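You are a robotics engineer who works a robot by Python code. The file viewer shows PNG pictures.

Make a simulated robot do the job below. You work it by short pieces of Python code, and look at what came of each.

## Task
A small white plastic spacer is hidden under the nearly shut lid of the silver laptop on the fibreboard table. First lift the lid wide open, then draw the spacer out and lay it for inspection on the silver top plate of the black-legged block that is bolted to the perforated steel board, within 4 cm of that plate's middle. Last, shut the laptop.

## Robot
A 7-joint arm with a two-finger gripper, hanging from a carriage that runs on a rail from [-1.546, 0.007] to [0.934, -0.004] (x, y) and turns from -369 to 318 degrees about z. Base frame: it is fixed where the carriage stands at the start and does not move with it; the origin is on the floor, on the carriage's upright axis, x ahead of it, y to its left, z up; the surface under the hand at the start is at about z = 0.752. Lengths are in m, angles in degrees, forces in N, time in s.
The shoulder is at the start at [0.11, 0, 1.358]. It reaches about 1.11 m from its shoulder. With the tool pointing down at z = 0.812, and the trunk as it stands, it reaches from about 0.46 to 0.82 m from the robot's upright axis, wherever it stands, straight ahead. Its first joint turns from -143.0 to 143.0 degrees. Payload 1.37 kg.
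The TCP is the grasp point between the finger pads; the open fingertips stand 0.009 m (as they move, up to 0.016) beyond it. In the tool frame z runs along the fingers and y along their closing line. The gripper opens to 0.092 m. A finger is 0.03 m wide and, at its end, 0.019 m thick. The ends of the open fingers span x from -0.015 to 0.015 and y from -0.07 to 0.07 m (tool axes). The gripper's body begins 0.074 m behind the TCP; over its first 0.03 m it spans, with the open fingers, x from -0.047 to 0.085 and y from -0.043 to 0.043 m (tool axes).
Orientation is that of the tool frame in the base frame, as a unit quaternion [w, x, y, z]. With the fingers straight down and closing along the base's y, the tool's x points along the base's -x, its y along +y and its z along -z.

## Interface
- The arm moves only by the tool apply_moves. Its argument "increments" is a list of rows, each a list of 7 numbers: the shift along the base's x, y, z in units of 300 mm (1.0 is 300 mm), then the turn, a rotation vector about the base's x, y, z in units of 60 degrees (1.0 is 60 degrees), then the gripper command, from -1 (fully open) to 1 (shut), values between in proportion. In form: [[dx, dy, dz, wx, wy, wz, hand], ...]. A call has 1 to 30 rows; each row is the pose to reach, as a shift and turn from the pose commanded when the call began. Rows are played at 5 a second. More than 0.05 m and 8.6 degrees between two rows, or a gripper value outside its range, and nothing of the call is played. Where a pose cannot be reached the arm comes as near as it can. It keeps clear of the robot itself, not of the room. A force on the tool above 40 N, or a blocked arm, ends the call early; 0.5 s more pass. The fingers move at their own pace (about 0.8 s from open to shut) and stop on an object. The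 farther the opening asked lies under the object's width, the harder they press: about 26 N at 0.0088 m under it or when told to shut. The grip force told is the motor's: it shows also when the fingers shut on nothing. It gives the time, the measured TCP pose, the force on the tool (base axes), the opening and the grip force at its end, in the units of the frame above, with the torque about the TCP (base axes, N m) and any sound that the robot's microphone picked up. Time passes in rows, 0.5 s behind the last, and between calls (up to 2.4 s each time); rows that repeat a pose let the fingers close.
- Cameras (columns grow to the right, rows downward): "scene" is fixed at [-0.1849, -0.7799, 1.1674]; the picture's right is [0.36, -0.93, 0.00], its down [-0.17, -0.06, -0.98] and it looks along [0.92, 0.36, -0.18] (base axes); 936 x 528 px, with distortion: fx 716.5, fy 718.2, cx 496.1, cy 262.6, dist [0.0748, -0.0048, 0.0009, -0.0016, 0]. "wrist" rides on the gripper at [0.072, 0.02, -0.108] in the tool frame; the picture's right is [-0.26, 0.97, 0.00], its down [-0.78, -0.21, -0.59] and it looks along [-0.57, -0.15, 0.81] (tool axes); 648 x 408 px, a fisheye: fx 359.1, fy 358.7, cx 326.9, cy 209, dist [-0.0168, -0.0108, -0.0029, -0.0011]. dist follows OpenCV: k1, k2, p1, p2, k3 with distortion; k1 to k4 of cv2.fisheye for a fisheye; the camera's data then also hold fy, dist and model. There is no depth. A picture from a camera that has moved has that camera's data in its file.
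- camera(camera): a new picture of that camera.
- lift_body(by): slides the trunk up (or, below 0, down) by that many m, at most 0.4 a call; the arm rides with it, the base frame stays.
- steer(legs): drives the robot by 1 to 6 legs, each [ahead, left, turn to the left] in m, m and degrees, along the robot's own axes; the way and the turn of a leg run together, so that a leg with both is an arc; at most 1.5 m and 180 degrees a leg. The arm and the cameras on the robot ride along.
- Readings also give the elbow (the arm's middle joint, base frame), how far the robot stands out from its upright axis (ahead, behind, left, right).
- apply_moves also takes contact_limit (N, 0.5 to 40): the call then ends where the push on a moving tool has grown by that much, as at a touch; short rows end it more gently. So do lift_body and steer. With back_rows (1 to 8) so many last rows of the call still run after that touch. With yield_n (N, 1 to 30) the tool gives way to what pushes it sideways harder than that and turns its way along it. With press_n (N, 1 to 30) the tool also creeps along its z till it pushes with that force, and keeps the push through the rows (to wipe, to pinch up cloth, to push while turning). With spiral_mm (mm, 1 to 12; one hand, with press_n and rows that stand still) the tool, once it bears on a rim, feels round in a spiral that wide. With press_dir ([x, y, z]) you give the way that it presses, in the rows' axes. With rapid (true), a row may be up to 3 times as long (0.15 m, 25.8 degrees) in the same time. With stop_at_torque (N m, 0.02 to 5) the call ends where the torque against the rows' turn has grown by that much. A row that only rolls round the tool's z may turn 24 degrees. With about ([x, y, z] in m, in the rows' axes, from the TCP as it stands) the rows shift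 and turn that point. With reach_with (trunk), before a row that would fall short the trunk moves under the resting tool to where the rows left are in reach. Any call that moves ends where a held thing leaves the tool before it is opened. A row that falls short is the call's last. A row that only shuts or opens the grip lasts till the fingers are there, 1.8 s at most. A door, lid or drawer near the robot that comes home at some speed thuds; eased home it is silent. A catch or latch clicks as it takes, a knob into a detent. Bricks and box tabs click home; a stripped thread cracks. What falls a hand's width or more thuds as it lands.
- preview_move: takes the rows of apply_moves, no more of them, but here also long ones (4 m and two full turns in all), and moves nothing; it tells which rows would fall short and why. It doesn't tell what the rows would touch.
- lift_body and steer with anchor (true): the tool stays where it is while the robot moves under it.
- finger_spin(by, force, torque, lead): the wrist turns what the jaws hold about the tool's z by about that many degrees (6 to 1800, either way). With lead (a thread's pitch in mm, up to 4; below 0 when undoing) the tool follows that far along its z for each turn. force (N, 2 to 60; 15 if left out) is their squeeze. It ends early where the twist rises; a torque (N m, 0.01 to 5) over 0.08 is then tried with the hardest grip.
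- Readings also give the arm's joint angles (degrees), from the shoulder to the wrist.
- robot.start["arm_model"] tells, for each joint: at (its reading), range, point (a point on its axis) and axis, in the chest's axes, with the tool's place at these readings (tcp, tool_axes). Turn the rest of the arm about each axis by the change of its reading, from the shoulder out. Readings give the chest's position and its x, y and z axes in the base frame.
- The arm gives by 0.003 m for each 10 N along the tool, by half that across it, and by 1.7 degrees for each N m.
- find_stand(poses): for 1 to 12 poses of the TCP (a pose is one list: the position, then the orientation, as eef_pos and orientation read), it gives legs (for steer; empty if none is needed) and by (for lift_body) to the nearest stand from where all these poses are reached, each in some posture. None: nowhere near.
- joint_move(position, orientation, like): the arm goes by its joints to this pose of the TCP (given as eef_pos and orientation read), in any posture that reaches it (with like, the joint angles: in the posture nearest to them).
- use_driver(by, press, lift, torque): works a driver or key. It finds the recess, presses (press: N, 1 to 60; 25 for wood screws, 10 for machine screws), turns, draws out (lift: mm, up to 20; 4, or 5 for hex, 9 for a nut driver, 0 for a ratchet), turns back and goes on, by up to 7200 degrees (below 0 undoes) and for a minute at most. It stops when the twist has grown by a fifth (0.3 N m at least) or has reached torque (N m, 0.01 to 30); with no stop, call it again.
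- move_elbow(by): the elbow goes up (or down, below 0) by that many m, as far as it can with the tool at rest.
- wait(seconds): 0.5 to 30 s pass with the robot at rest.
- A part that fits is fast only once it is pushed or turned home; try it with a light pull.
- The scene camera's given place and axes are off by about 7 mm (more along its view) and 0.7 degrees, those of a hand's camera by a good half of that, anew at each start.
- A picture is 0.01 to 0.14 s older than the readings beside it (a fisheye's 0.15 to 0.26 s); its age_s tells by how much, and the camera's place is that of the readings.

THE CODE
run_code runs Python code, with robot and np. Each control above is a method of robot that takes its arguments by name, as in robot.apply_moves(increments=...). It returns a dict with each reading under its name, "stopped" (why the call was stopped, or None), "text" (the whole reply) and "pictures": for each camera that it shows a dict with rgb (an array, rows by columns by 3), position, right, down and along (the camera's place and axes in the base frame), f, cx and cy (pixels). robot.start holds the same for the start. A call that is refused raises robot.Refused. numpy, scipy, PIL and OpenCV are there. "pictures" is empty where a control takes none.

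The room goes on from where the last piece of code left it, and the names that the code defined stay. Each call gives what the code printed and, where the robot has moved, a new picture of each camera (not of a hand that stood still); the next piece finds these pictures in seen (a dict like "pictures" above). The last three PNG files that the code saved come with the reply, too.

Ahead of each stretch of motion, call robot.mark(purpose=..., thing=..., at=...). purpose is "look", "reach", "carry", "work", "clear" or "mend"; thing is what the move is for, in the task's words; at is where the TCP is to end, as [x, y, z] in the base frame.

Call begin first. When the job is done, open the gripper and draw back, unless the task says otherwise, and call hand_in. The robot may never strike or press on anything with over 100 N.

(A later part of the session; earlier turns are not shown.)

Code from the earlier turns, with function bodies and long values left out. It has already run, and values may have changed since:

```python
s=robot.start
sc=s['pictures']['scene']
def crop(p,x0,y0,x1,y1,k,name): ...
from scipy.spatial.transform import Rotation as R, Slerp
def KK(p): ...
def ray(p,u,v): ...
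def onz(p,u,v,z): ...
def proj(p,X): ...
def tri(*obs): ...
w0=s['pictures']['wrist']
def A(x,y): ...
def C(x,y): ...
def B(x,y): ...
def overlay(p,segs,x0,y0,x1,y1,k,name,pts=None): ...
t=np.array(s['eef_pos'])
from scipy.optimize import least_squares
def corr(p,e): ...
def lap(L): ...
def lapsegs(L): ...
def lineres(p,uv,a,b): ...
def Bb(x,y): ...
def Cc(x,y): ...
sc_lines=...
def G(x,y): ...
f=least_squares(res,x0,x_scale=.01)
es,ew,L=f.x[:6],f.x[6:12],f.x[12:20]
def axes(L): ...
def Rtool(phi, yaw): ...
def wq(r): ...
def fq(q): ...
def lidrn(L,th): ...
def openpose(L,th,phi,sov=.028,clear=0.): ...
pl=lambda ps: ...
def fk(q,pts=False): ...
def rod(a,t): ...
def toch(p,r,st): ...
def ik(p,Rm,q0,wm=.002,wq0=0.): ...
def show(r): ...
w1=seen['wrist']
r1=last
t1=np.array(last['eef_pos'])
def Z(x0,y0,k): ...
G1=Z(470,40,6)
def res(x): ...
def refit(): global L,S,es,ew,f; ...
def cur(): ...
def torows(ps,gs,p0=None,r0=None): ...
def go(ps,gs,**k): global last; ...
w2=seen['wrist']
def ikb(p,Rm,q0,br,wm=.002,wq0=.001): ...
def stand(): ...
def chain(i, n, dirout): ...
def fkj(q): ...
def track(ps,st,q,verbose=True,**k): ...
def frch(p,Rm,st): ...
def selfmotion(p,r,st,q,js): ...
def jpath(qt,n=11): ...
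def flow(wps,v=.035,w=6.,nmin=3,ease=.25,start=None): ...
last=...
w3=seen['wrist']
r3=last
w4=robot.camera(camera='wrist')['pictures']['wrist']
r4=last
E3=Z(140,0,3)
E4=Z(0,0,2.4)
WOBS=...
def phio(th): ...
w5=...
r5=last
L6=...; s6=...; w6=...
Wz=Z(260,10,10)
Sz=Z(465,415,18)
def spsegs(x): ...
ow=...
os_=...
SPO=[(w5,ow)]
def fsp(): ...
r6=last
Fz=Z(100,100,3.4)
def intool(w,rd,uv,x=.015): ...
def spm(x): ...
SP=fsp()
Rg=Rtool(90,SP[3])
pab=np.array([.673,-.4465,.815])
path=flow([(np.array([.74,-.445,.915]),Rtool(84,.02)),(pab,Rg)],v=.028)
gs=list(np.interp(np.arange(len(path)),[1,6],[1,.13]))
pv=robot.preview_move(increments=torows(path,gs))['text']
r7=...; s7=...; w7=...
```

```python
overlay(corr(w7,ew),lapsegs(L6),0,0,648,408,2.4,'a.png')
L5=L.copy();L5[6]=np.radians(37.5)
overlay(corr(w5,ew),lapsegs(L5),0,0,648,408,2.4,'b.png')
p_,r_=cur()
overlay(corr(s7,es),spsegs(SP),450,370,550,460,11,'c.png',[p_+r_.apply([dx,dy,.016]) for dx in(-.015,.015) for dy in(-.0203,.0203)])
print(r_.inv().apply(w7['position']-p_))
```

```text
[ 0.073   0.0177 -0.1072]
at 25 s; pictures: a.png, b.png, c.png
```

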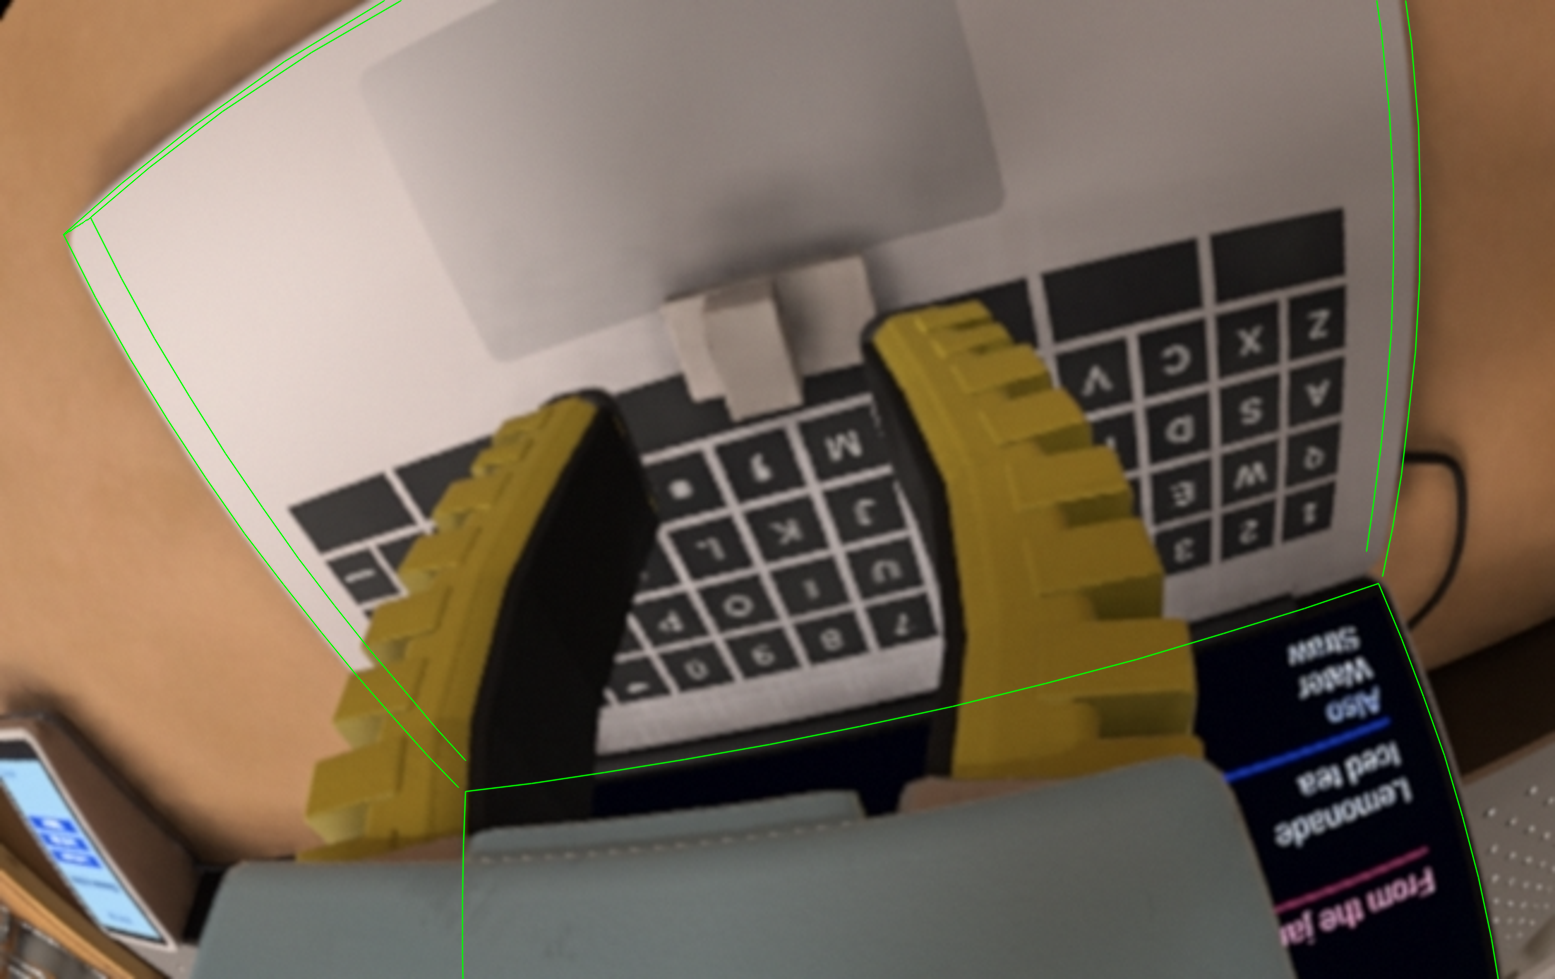

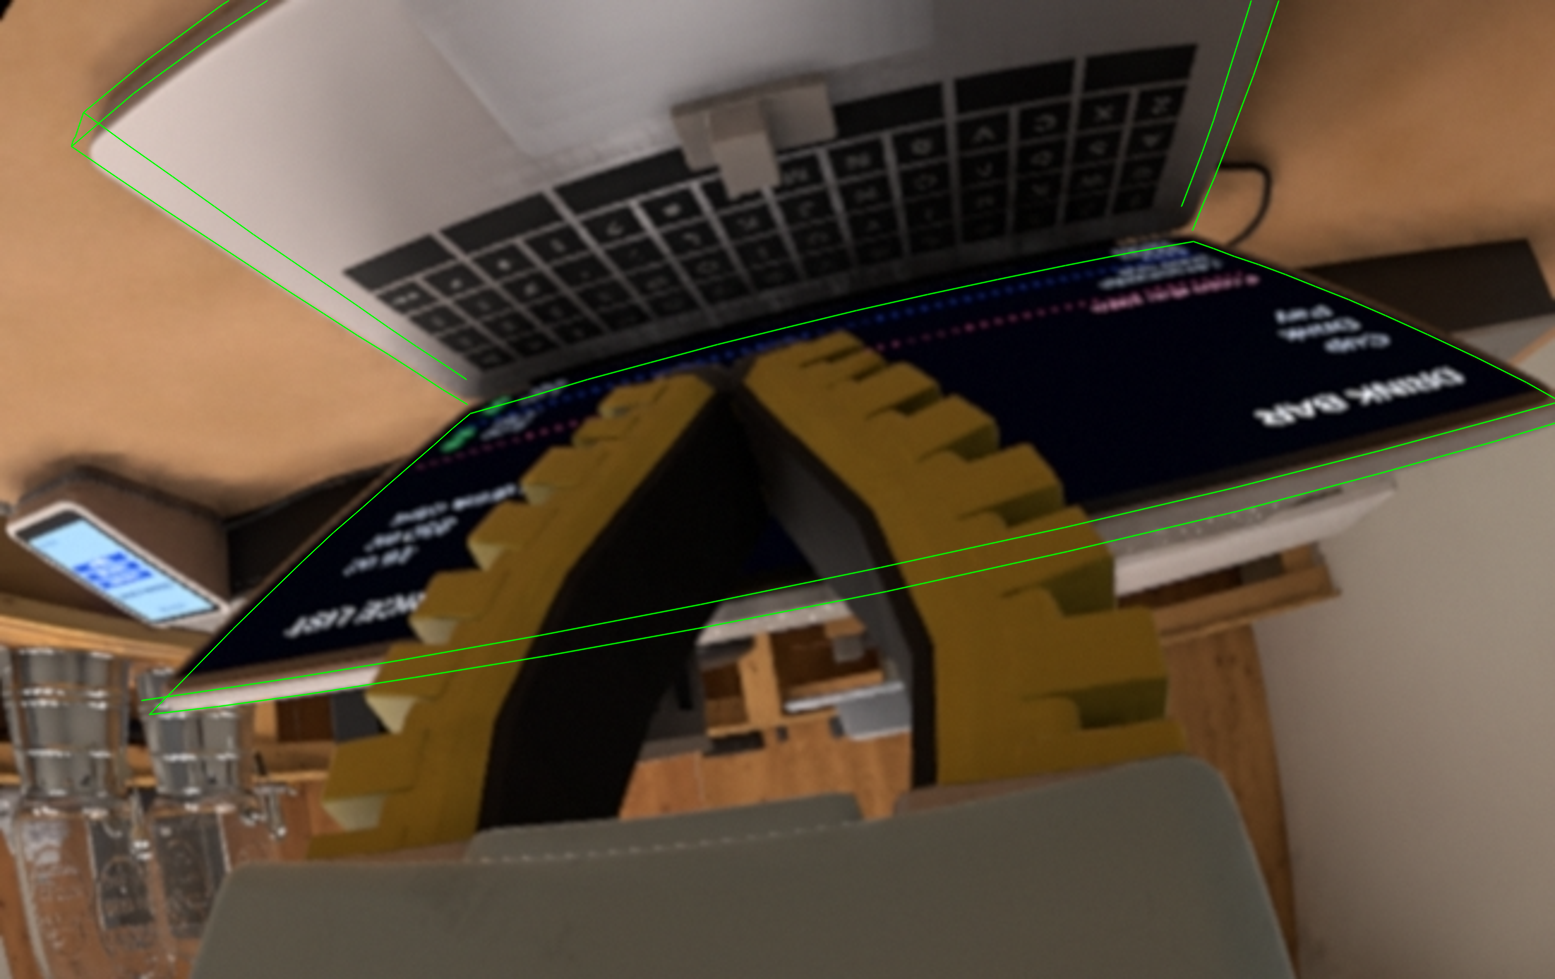

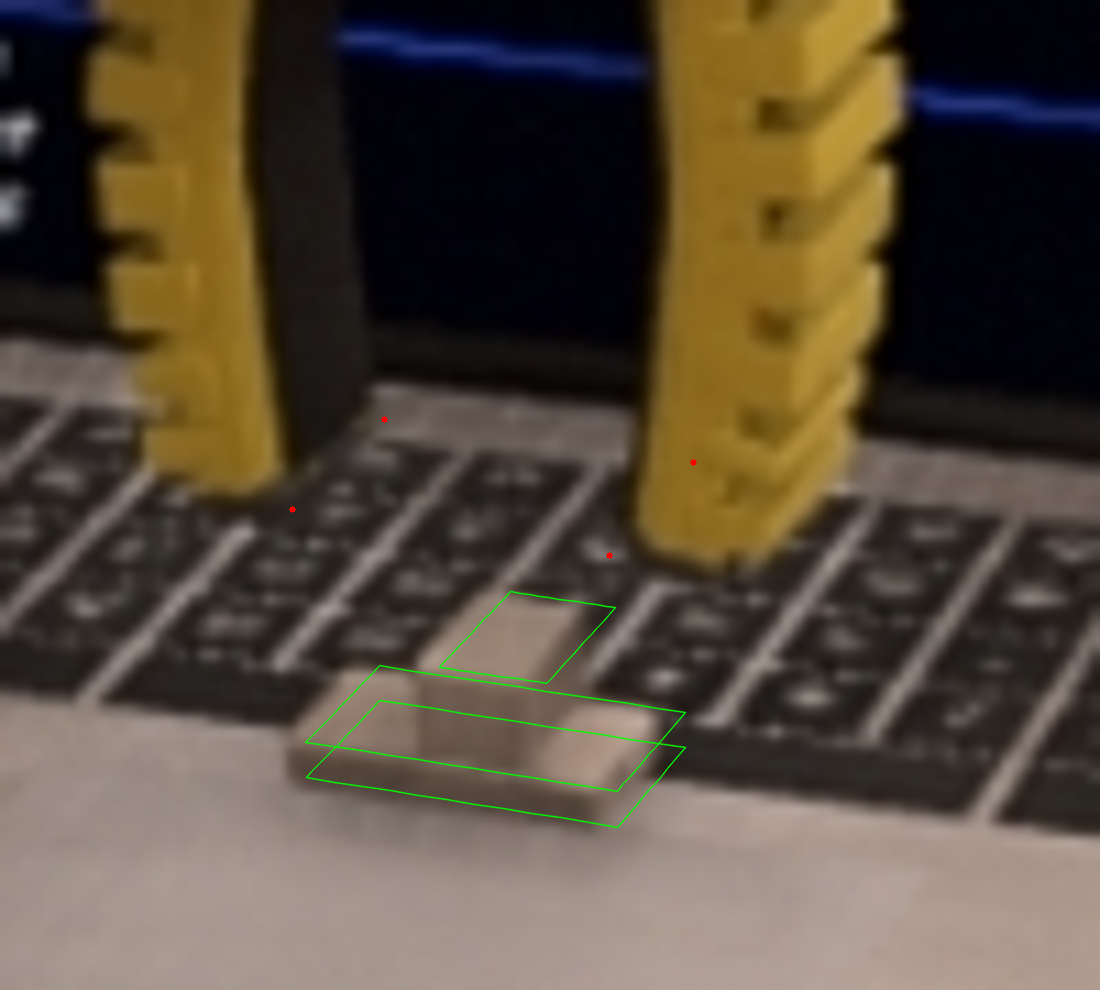

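```python
W7=Z(200,60,6);S7=Z(450,370,11)
o7={'tFR':W7(450,405),'tFL':W7(955,274),'tBR':W7(535,645),'rFR':W7(556,421),'rFL':W7(730,373),'rBL':W7(812,655),'rBR':W7(636,692)}
o4={'bFR':E4(765,322),'bFL':E4(888,297)}
WL=[w0,w1,w3,w4,w5,w7];RD=[s,r1,r3,r4,r5,r7]
LN=[WOBS[0][1],WOBS[1][1],WOBS[2][1],WOBS[3][1],
 [(('FLt','FRt'),[E4(110,122),E4(265,8)]),(('FRt','BRt'),[E4(110,175),E4(440,390)]),(('FLt','BLt'),[E4(1274,10),E4(1205,205)])],
 [(('FLt','FRt'),[E4(100,195),E4(350,10)]),(('FRt','BRt'),[E4(88,290),E4(335,655)]),(('FLt','BLt'),[E4(1400,10),E4(1414,250),E4(1390,520)])]]
SPW={3:o4,4:ow,5:o7}
# keyboard front corners, in the base's top plane
KB=[{'s':A(339,290),3:E4(1193,248),4:E4(1198,44),5:E4(1343,208)},{'s':A(1280,411),3:E4(470,419),4:E4(343,271),5:E4(288,509)}]
def wcam(i,ew,n): return corr(corr(WL[i],ew),n)
def res2(x):
    es,ew,L=x[:6],x[6:12],x[12:20];sp=x[23:33];kb=x[33:37].reshape(2,2);N=x[37:].reshape(-1,6)
    a=corr(sc,es);ws=[wcam(i,ew,N[i]) for i in range(6)];P=lap(L);Q=spm(sp);r=[]
    for (m,n),us in sc_lines:
        for uv in us: r.append(lineres(a,uv,P[m],P[n])/.5)
    for w,ls in zip(ws,LN):
        for (m,n),us in ls:
            for uv in us: r.append(lineres(w,uv,P[m],P[n])/1.)
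    X=x[20:23]
    r+=list(proj(a,X)[0]-[302,342.5])+list(proj(ws[0],X)[0]-C(677,442))
    r+=list((proj(a,t+[0,0,-.009])[0]-(proj(sc,t+[0,0,-.009])[0]+[-8,2.2]))/1.5)
    r+=list((proj(a,t1+[0,0,-.009])[0]-G1(535,958))/1.5)
    r+=list((proj(a,np.array(r7['eef_pos'])+fq(r7['orientation']).apply([.014,0,.015]))[0]-S7(460,540))/1.)
    r+=list((proj(a,np.array(r6['eef_pos'])+fq(r6['orientation']).apply([.014,0,.014]))[0]-Z(490,220,12)(478,835))/1.)
    for i,o in SPW.items():
        for k,uv in o.items(): r+=list(proj(ws[i],Q[k])[0]-uv)
    for k,uv in os_.items(): r+=list((proj(a,Q[k])[0]-uv)/.7)
    for j,o in enumerate(KB):
        for k,uv in o.items(): r+=list((proj(a if k=='s' else ws[k],np.r_[kb[j],L[5]])[0]-uv)/.7)
    for w,rd in zip(ws,RD):
        p_,r_=np.array(rd['eef_pos']),fq(rd['orientation']);o,d=ray(w,*E3(497,467));o=r_.inv().apply(o-p_);d=r_.inv().apply(d);m=o+d*(.015-o[0])/d[0];r.append(m[1]/.002)
    r+=list(es[:3]/[.005,.005,.008])+list(es[3:]/np.radians(.5))+list(ew[:3]/.003)+list(ew[3:]/np.radians(.3))+list((N[:,:3]/.0008).ravel())+list((N[:,3:]/.002).ravel())+[(sp[2]-L[5])/.0007]
    return np.array(r)
g=least_squares(res2,np.r_[f.x,SP,.67,-.32,.68,-.58,np.zeros(36)],x_scale=.01,max_nfev=15)
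sd=np.sqrt(np.diag(np.linalg.inv(g.jac.T@g.jac)))
print(g.cost,len(g.fun));print(g.x[:6],g.x[6:12],g.x[12:20],g.x[20:23],'\nSP',g.x[23:33],sd[23:33],g.x[37:].reshape(-1,6),sep='\n')
es,ew,L,SP=g.x[:6],g.x[6:12],g.x[12:20],g.x[23:33];S=corr(sc,es)
print(intool(w7,r7,W7(335,640)),intool(w7,r7,W7(950,490)))
```

```text
47.70652111431302 223
[-0.0021 -0.0027  0.0145 -0.0002  0.0043  0.0043]
[ 0.0046  0.0003 -0.0005  0.0023  0.0018 -0.0016]
[ 0.7946 -0.4415  0.0512  0.3091  0.2163  0.7641  0.2867  0.004 ]
[ 0.8664 -0.0012  0.7993]

SP
[ 0.67   -0.4468  0.7655 -0.0041  0.0231  0.0398  0.0051  0.0038  0.0135  0.0167]
[0.001  0.0006 0.0005 0.0079 0.0004 0.0004 0.0005 0.0002 0.0003 0.0005]
[[ 0.0002  0.0001  0.     -0.0002  0.0009  0.    ]
 [ 0.0002 -0.0004  0.0004  0.0004  0.0004 -0.    ]
 [-0.0004  0.0004 -0.0001 -0.0013 -0.001  -0.0004]
 [-0.0001 -0.0004 -0.0005  0.0006 -0.0009  0.0003]
 [-0.0003 -0.001  -0.0007  0.0019 -0.0006 -0.0006]
 [ 0.0007  0.0013  0.0008 -0.001   0.0014  0.0004]]
[ 0.015  -0.0219  0.0115] [0.015  0.0183 0.0113]
at 25 s; pictures: none, as the robot has not moved
```

```python
pg=np.array([.670,-.4458,.7876]);Rg=Rtool(90,0)
robot.mark(purpose='reach',thing='white plastic spacer',at=[float(v) for v in pg])
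path=flow([(pg,Rg)],v=.009)
gs=list(np.linspace(.17,.38,len(path)))+[.62,.86,.86]
go(path+[path[-1]]*3,gs)
w8=robot.camera(camera='wrist')['pictures']['wrist'];s8=robot.camera(camera='scene')['pictures']['scene'];r8=last
overlay(corr(w8,ew),spsegs(SP),200,80,420,230,6,'a.png')
crop(s8,450,380,550,470,11,'b.png')
```

```text
stopped None; time_s 27.7; eef_pos [0.6711, -0.4463, 0.7882]; orientation [0.0, 0.0, 1.0, 0.0]; wrist_force [0.6, -0.9, 0.9]; ft_torque [-0.03, 0.02, 0.02]; grip_width 0.0112; gripper_force 12.9; joint angles [-43.6, 15.2, 19.0, 7.5, 25.7, -27.7, -39.3]; robot x, y, heading [0.1286, -0.0013, -50.7]; chest position [0.1256, -0.001, 1.4424]; 
  > mean force: [-0.43, 0.21, 1.45]
  > joints allow a turn about the tool's z of: [220.0, -130.0]
target [ 0.67   -0.4458  0.7876] err [ 0.0011 -0.0005  0.0006] [0. 0. 0.]
at 28 s; pictures: scene, wrist, a.png, b.png
```

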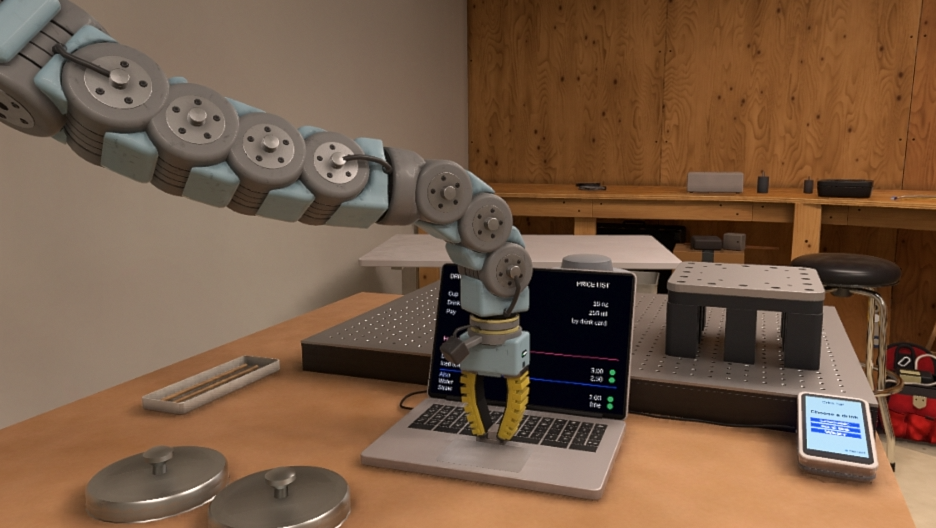

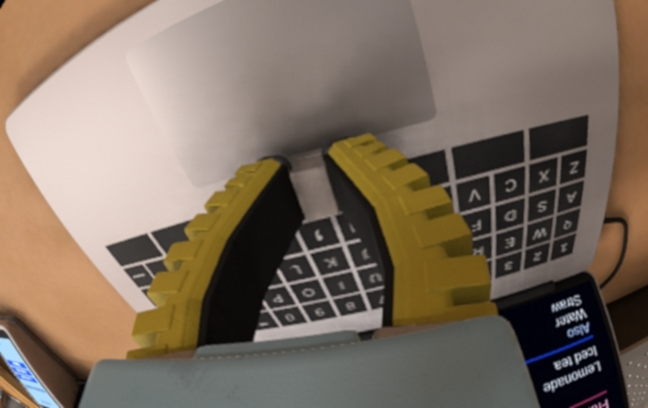

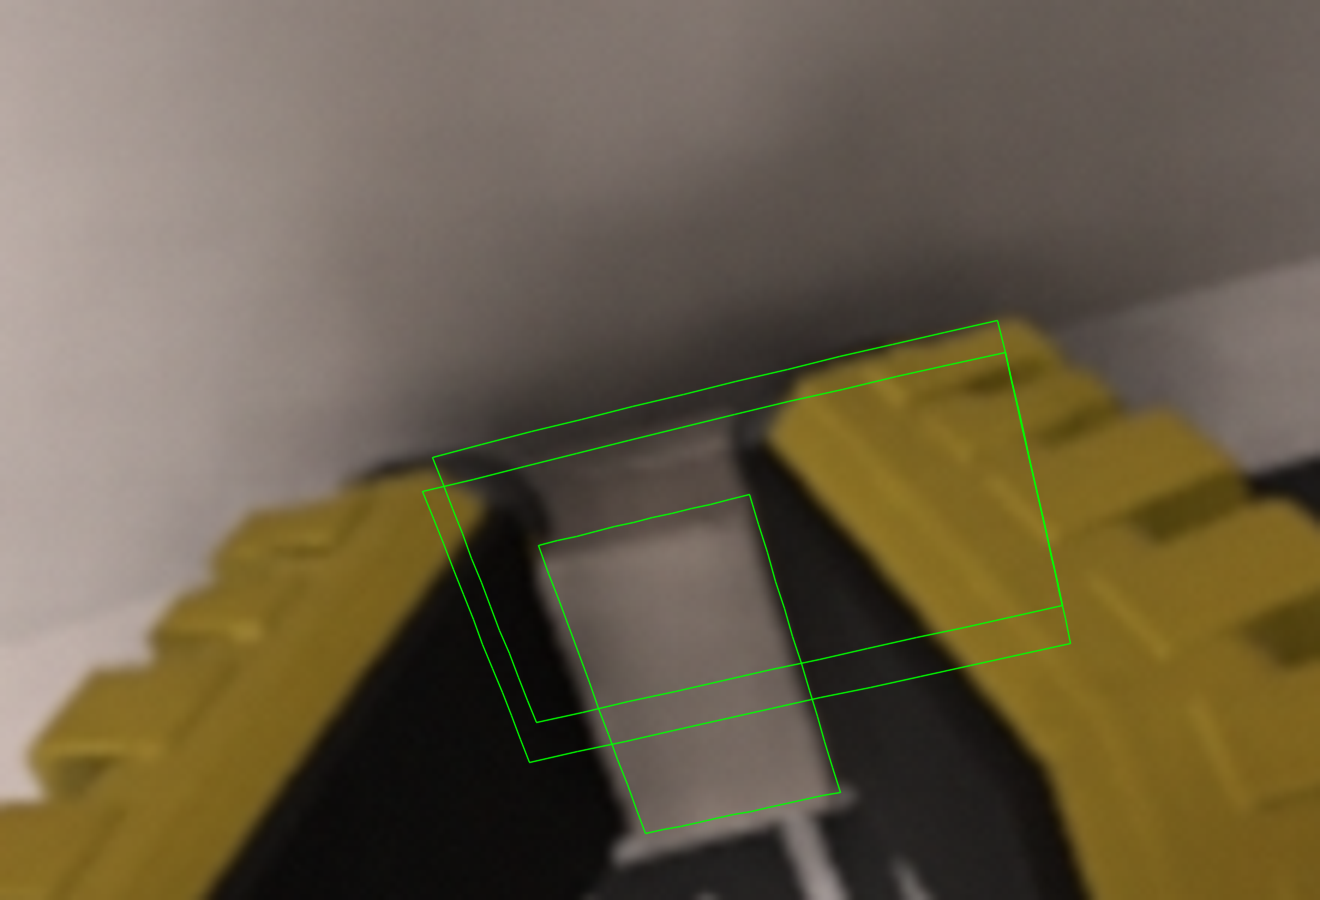

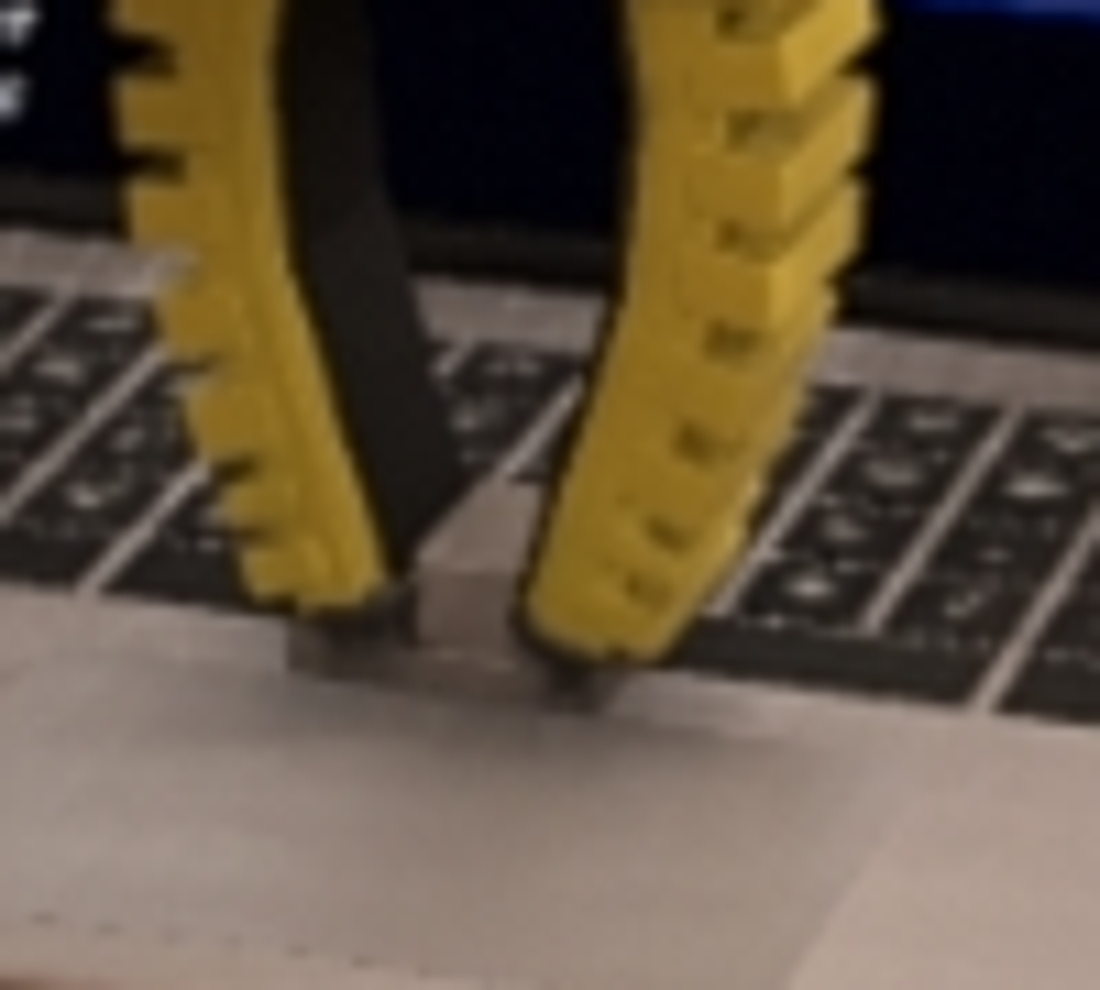

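```python
def platesegs(c,yaw,hw):
    Rz=R.from_euler('z',yaw);q=[c+Rz.apply([a*hw,b*hw,0]) for a,b in((-1,1),(-1,-1),(1,-1),(1,1))]
    return [(q[i],q[(i+1)%4]) for i in range(4)]
zb=g.x[22]
print('legs',[onz(S,*B(*q),zb) for q in[(165,692),(1070,780)]])
for z in(.918,.922,.926):
    cs=[onz(S,*B(*q),z) for q in[(247,250),(1015,298),(975,175),(308,140)]];print(z,np.mean(cs,0),cs[0]-cs[1],cs[3]-cs[0],'front',onz(S,*B(620,289),z))
cs=[onz(S,*B(*q),.922) for q in[(247,250),(1015,298),(975,175),(308,140)]];PC=np.mean(cs,0)
hs=[cs[i]+(cs[(i+1)%4]-cs[i])*k/4 for i in range(4) for k in range(4)]
overlay(corr(w1,ew),platesegs(PC,.025,.119),490,240,610,370,8,'a.png',hs)
overlay(corr(w6,ew),platesegs(PC,.025,.119),20,290,160,390,8,'b.png',hs)
overlay(corr(w0,ew),platesegs(PC,.025,.119),0,290,100,390,8,'c.png',hs)
```

```text
legs [array([ 1.0176, -0.6228,  0.7993]), array([ 1.0273, -0.8513,  0.7993])]
0.918 [ 1.1568 -0.7321  0.918 ] [-0.0067  0.1971  0.    ] [0.1852 0.003  0.    ] front [ 1.0426 -0.7352  0.918 ]
0.922 [ 1.1355 -0.7327  0.922 ] [-0.0066  0.1939  0.    ] [0.1822 0.003  0.    ] front [ 1.0231 -0.7358  0.922 ]
0.926 [ 1.1142 -0.7334  0.926 ] [-0.0065  0.1908  0.    ] [0.1793 0.0029 0.    ] front [ 1.0037 -0.7364  0.926 ]
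at 28 s; pictures: a.png, b.png, c.png
```

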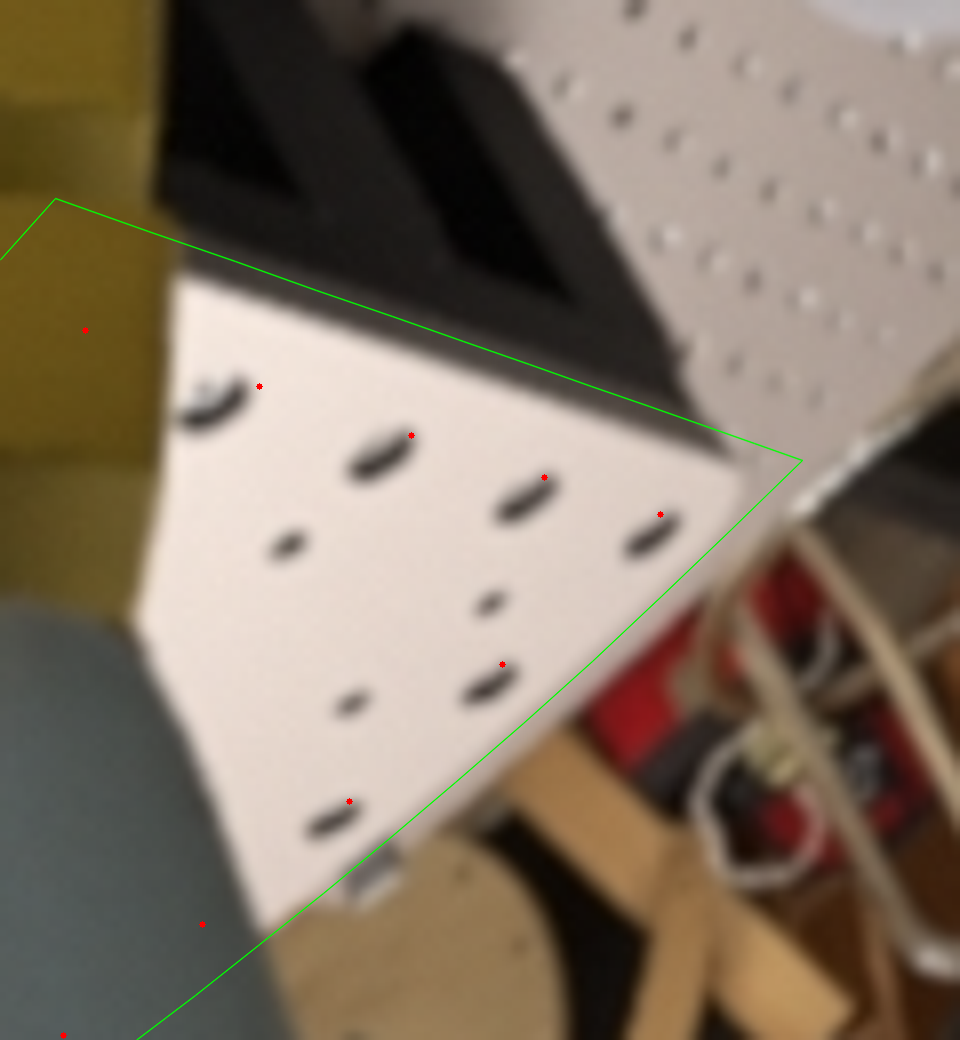

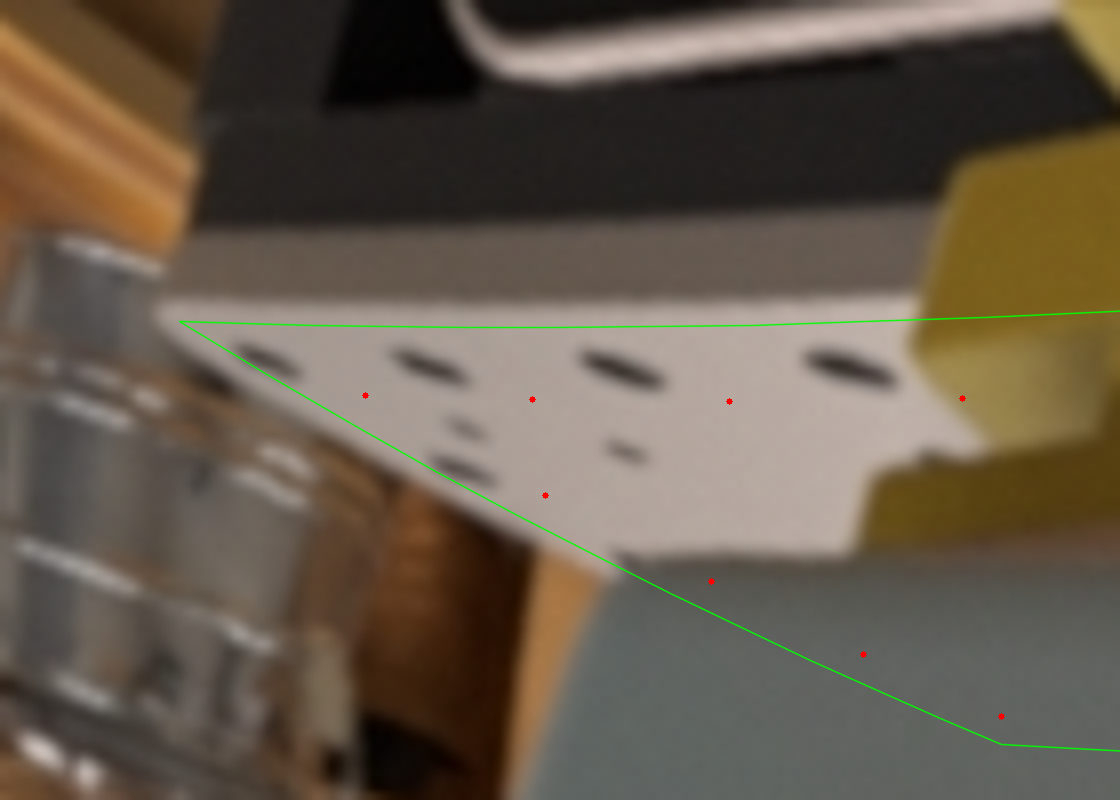

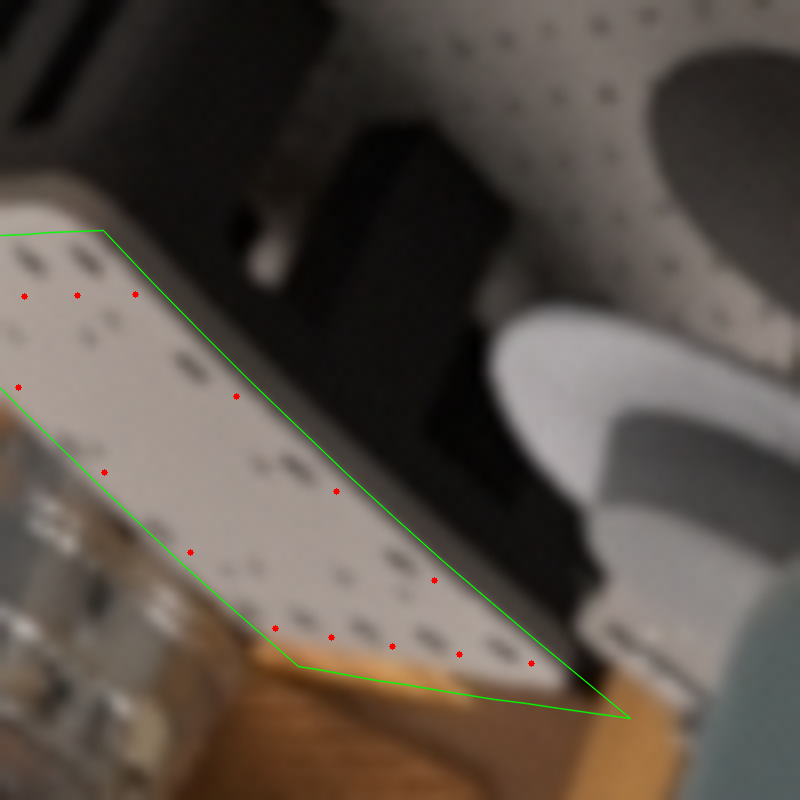

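```python
Pa=Z(490,240,8);Pb=Z(20,290,8);Pc=Z(0,290,8);c0,c1,c6=corr(w0,ew),corr(w1,ew),corr(w6,ew)
FR=tri((S,*B(1015,298)),(c6,*Pb(268,362)));BL=tri((S,*B(308,140)),(c1,*Pa(652,537)),(c0,*Pc(503,651)));FL=tri((S,*B(247,250)),(c0,*Pc(87,261)))
print(FR,BL,FL,tri((S,*B(635,156)),(c1,*Pa(332,822))),tri((S,*B(620,272)),(c6,*Pb(622,370))),sep='\n')
PC=(FR[0]+BL[0])/2;print(PC)
def leg(D,turn,h0):
    th=np.radians(turn);k=np.sinc(th/2/np.pi);v=R.from_euler('z',-(h0+turn/2),degrees=True).apply([D,-.0044*D,0])/k;return [float(v[0]),float(v[1]),float(turn)]
cx0=last['robot x, y, heading'][0];h0=last['robot x, y, heading'][2]
for cx1,turn in((.84,-24),(.8,-20),(.82,-15)):
    rel=R.from_euler('z',-turn,degrees=True).apply([PC[0]-cx1,PC[1]+.004,0]);pl_=np.array([cx0+rel[0],-.0013+rel[1],1.025])
    Rl=Rtool(90,0)
    path=flow([(pg+[0,-.002,.04],Rg),(pl_,Rl)],v=.03)
    print(cx1,turn,pl_,robot.preview_move(increments=torows(path,.86))['text'])
    qq,o=track(path,stand(),last['joint angles'],False,wm=.0001,wq0=.002);print(qq,o)
    st2=(cx1-.002,h0+turn,.17);Rp=Rtool(90,np.radians(turn))
    print(track([(np.r_[PC[:2],z],Rp) for z in(1.025,1.,.97,.945)],st2,qq,False,wm=.0001,wq0=.002))
```

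```text
(array([ 1.0242, -0.8304,  0.9266]), [8.80208984268141e-05, 8.802089842663142e-05])
(array([ 1.2138, -0.6358,  0.9258]), [0.0021825640682876907, 0.0035438161165641828, 0.001723495247724905])
(array([ 1.0225, -0.6396,  0.9258]), [4.021814179973352e-05, 4.021814180019005e-05])
(array([ 1.2209, -0.7327,  0.9249]), [0.001755796185542505, 0.0017557961855425427])
(array([ 1.022 , -0.7356,  0.9266]), [0.00022573590288474615, 0.00022573590288499918])
[ 1.119  -0.7331  0.9262]
0.84 -24 [ 0.6801 -0.5539  1.025 ] every row is in reach
[-36.  23.  21.   9.  15. -36. -50.] 0.72 0.75 0.79 0.82 0.85 0.87 0.89 0.91 0.93 0.93 0.93 0.93
(array([-30.,  22.,  16.,   7.,  13., -32., -49.]), '0.93 0.90 0.87 0.83')
0.8 -20 [ 0.6778 -0.5773  1.025 ] every row is in reach
[-30.  24.  17.   8.  10. -35. -52.] 0.72 0.75 0.78 0.81 0.84 0.86 0.88 0.90 0.91 0.92 0.91 0.91 0.90
(array([-21.,  23.,  11.,   5.,   7., -31., -50.]), '0.90 0.88 0.84 0.80')
0.82 -15 [ 0.6061 -0.6282  1.025 ] every row is in reach
[-25.  23.  20.   8.  13. -36. -59.] 0.72 0.75 0.78 0.81 0.84 0.87 0.89 0.91 0.92 0.93 0.93 0.93 0.92 0.92
(array([-18.,  23.,  14.,   6.,  10., -32., -58.]), '0.92 0.89 0.85 0.82')
at 28 s; pictures: scene, wrist
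```

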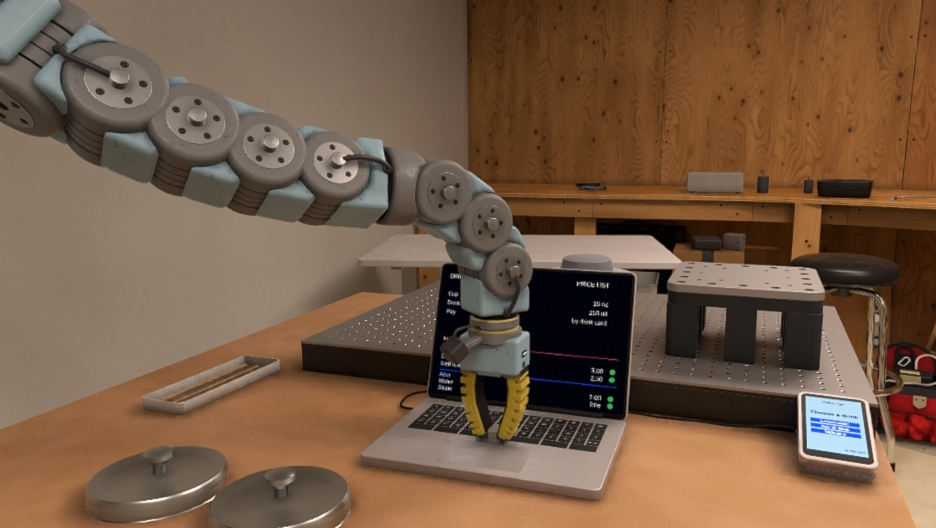

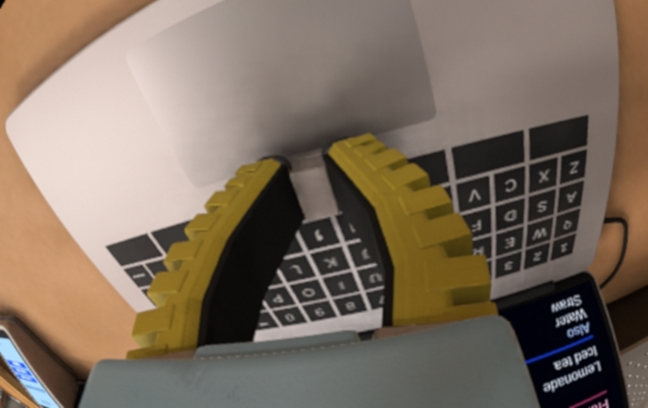

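```python
PC=np.array([1.12,-.7335,.926])
cx1,turn=.81,-21
rel=R.from_euler('z',-turn,degrees=True).apply([PC[0]-cx1,PC[1]+.004,0]);pl_=np.array([cx0+rel[0],-.0013+rel[1],1.025])
path=flow([(pg+[0,-.002,.025],Rg),(pg+(pl_-pg)*[.5,.4,.55],Rg),(pl_,Rg)],v=.028)
robot.mark(purpose='carry',thing='white plastic spacer',at=[1.12,-.7335,.948])
pv=robot.preview_move(increments=torows(path,.86))['text'];print(pv)
if pv.startswith('every row'):
    go(path,.86)
    s9=robot.camera(camera='scene')['pictures']['scene'];u,v=proj(corr(s9,es),cur()[0])[0].astype(int)
    crop(s9,u-45,v-45,u+45,v+45,10,'b.png')
print(leg(cx1-cx0,turn,h0))
```

```text
every row is in reach
stopped None; time_s 30.7; eef_pos [0.6783, -0.5739, 1.0248]; orientation [-0.001, 0.0, 1.0, 0.0]; wrist_force [1.0, 0.3, 0.0]; ft_torque [0.01, 0.02, 0.0]; grip_width 0.0109; gripper_force 12.2; joint angles [-36.4, 26.4, 21.1, 4.1, 7.2, -32.7, -54.8]; robot x, y, heading [0.1286, -0.0013, -50.7]; chest position [0.1256, -0.001, 1.4426]; 
  > joints allow a turn about the tool's z of: [220.0, -120.0]
target [ 0.6794 -0.5713  1.025 ] err [-0.0011 -0.0026 -0.0002] [0.     0.1146 0.    ]
[0.33275367322807875, 0.5990182835117371, -21.0]
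at 31 s; pictures: scene, wrist, b.png
```

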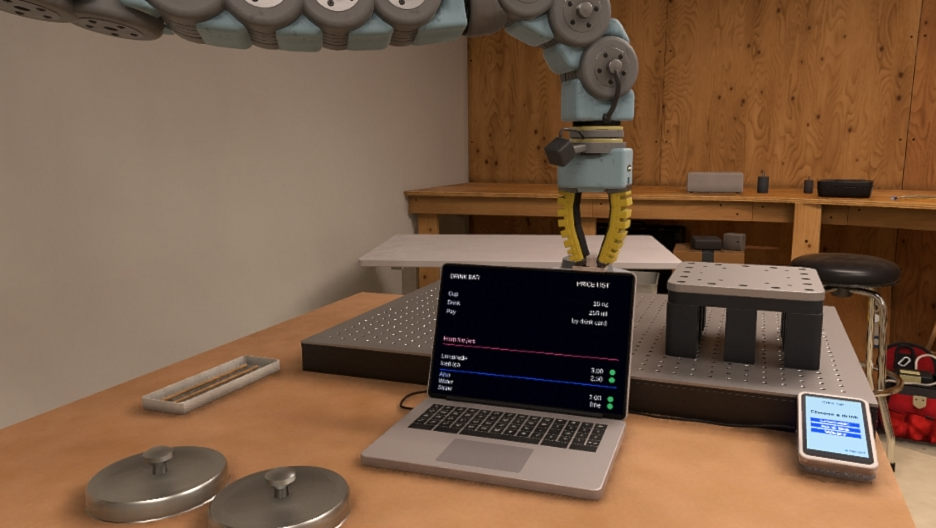

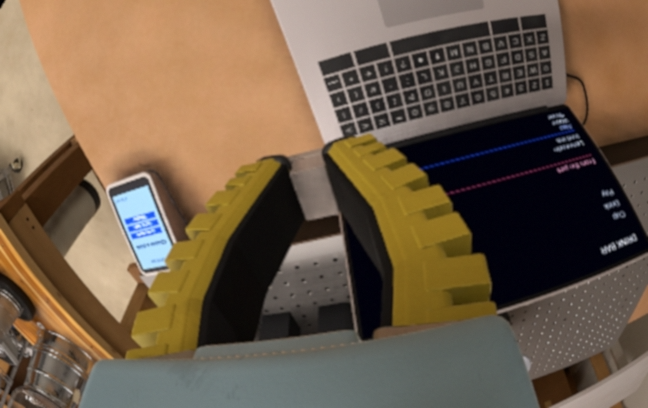

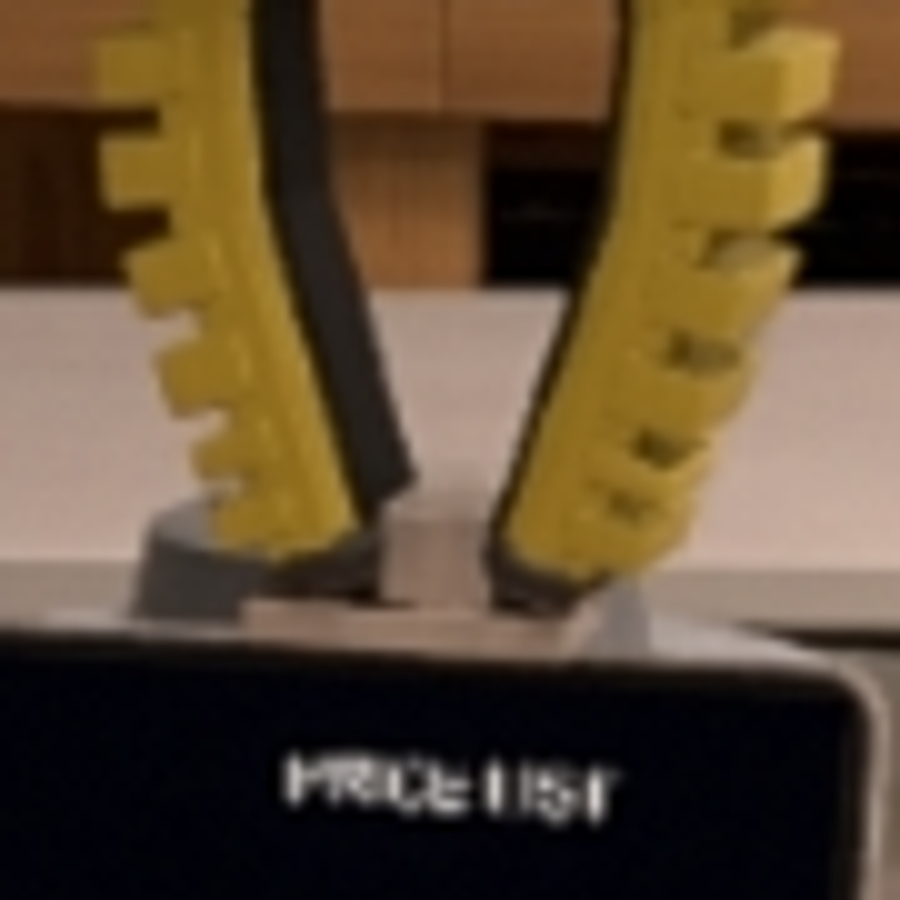

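```python
last=robot.steer(legs=[leg(cx1-cx0,turn,h0)]);show(last)
w10=robot.camera(camera='wrist')['pictures']['wrist'];s10=robot.camera(camera='scene')['pictures']['scene'];r10=last
Rz=R.from_euler('z',.012);cs=[PC+Rz.apply([a*.096,b*.096,0]) for a,b in((-1,1),(-1,-1),(1,-1),(1,1))]
hs=[cs[i]+(cs[(i+1)%4]-cs[i])*k/4 for i in range(4) for k in range(4)]
overlay(corr(w10,ew),platesegs(PC,.012,.115),0,0,648,408,2.4,'a.png',hs+[PC])
```

```text
stopped None; time_s 34.5; eef_pos [1.11, -0.7344, 1.0242]; orientation [-0.001, 0.181, 0.984, -0.001]; wrist_force [0.4, 0.2, 0.1]; ft_torque [0.0, 0.0, 0.01]; grip_width 0.0109; gripper_force 12.2; joint angles [-36.5, 26.3, 21.1, 4.1, 7.3, -32.7, -54.8]; robot x, y, heading [0.7995, -0.003, -71.3]; chest position [0.7963, -0.0032, 1.4437];
at 34 s; pictures: scene, wrist, a.png
```

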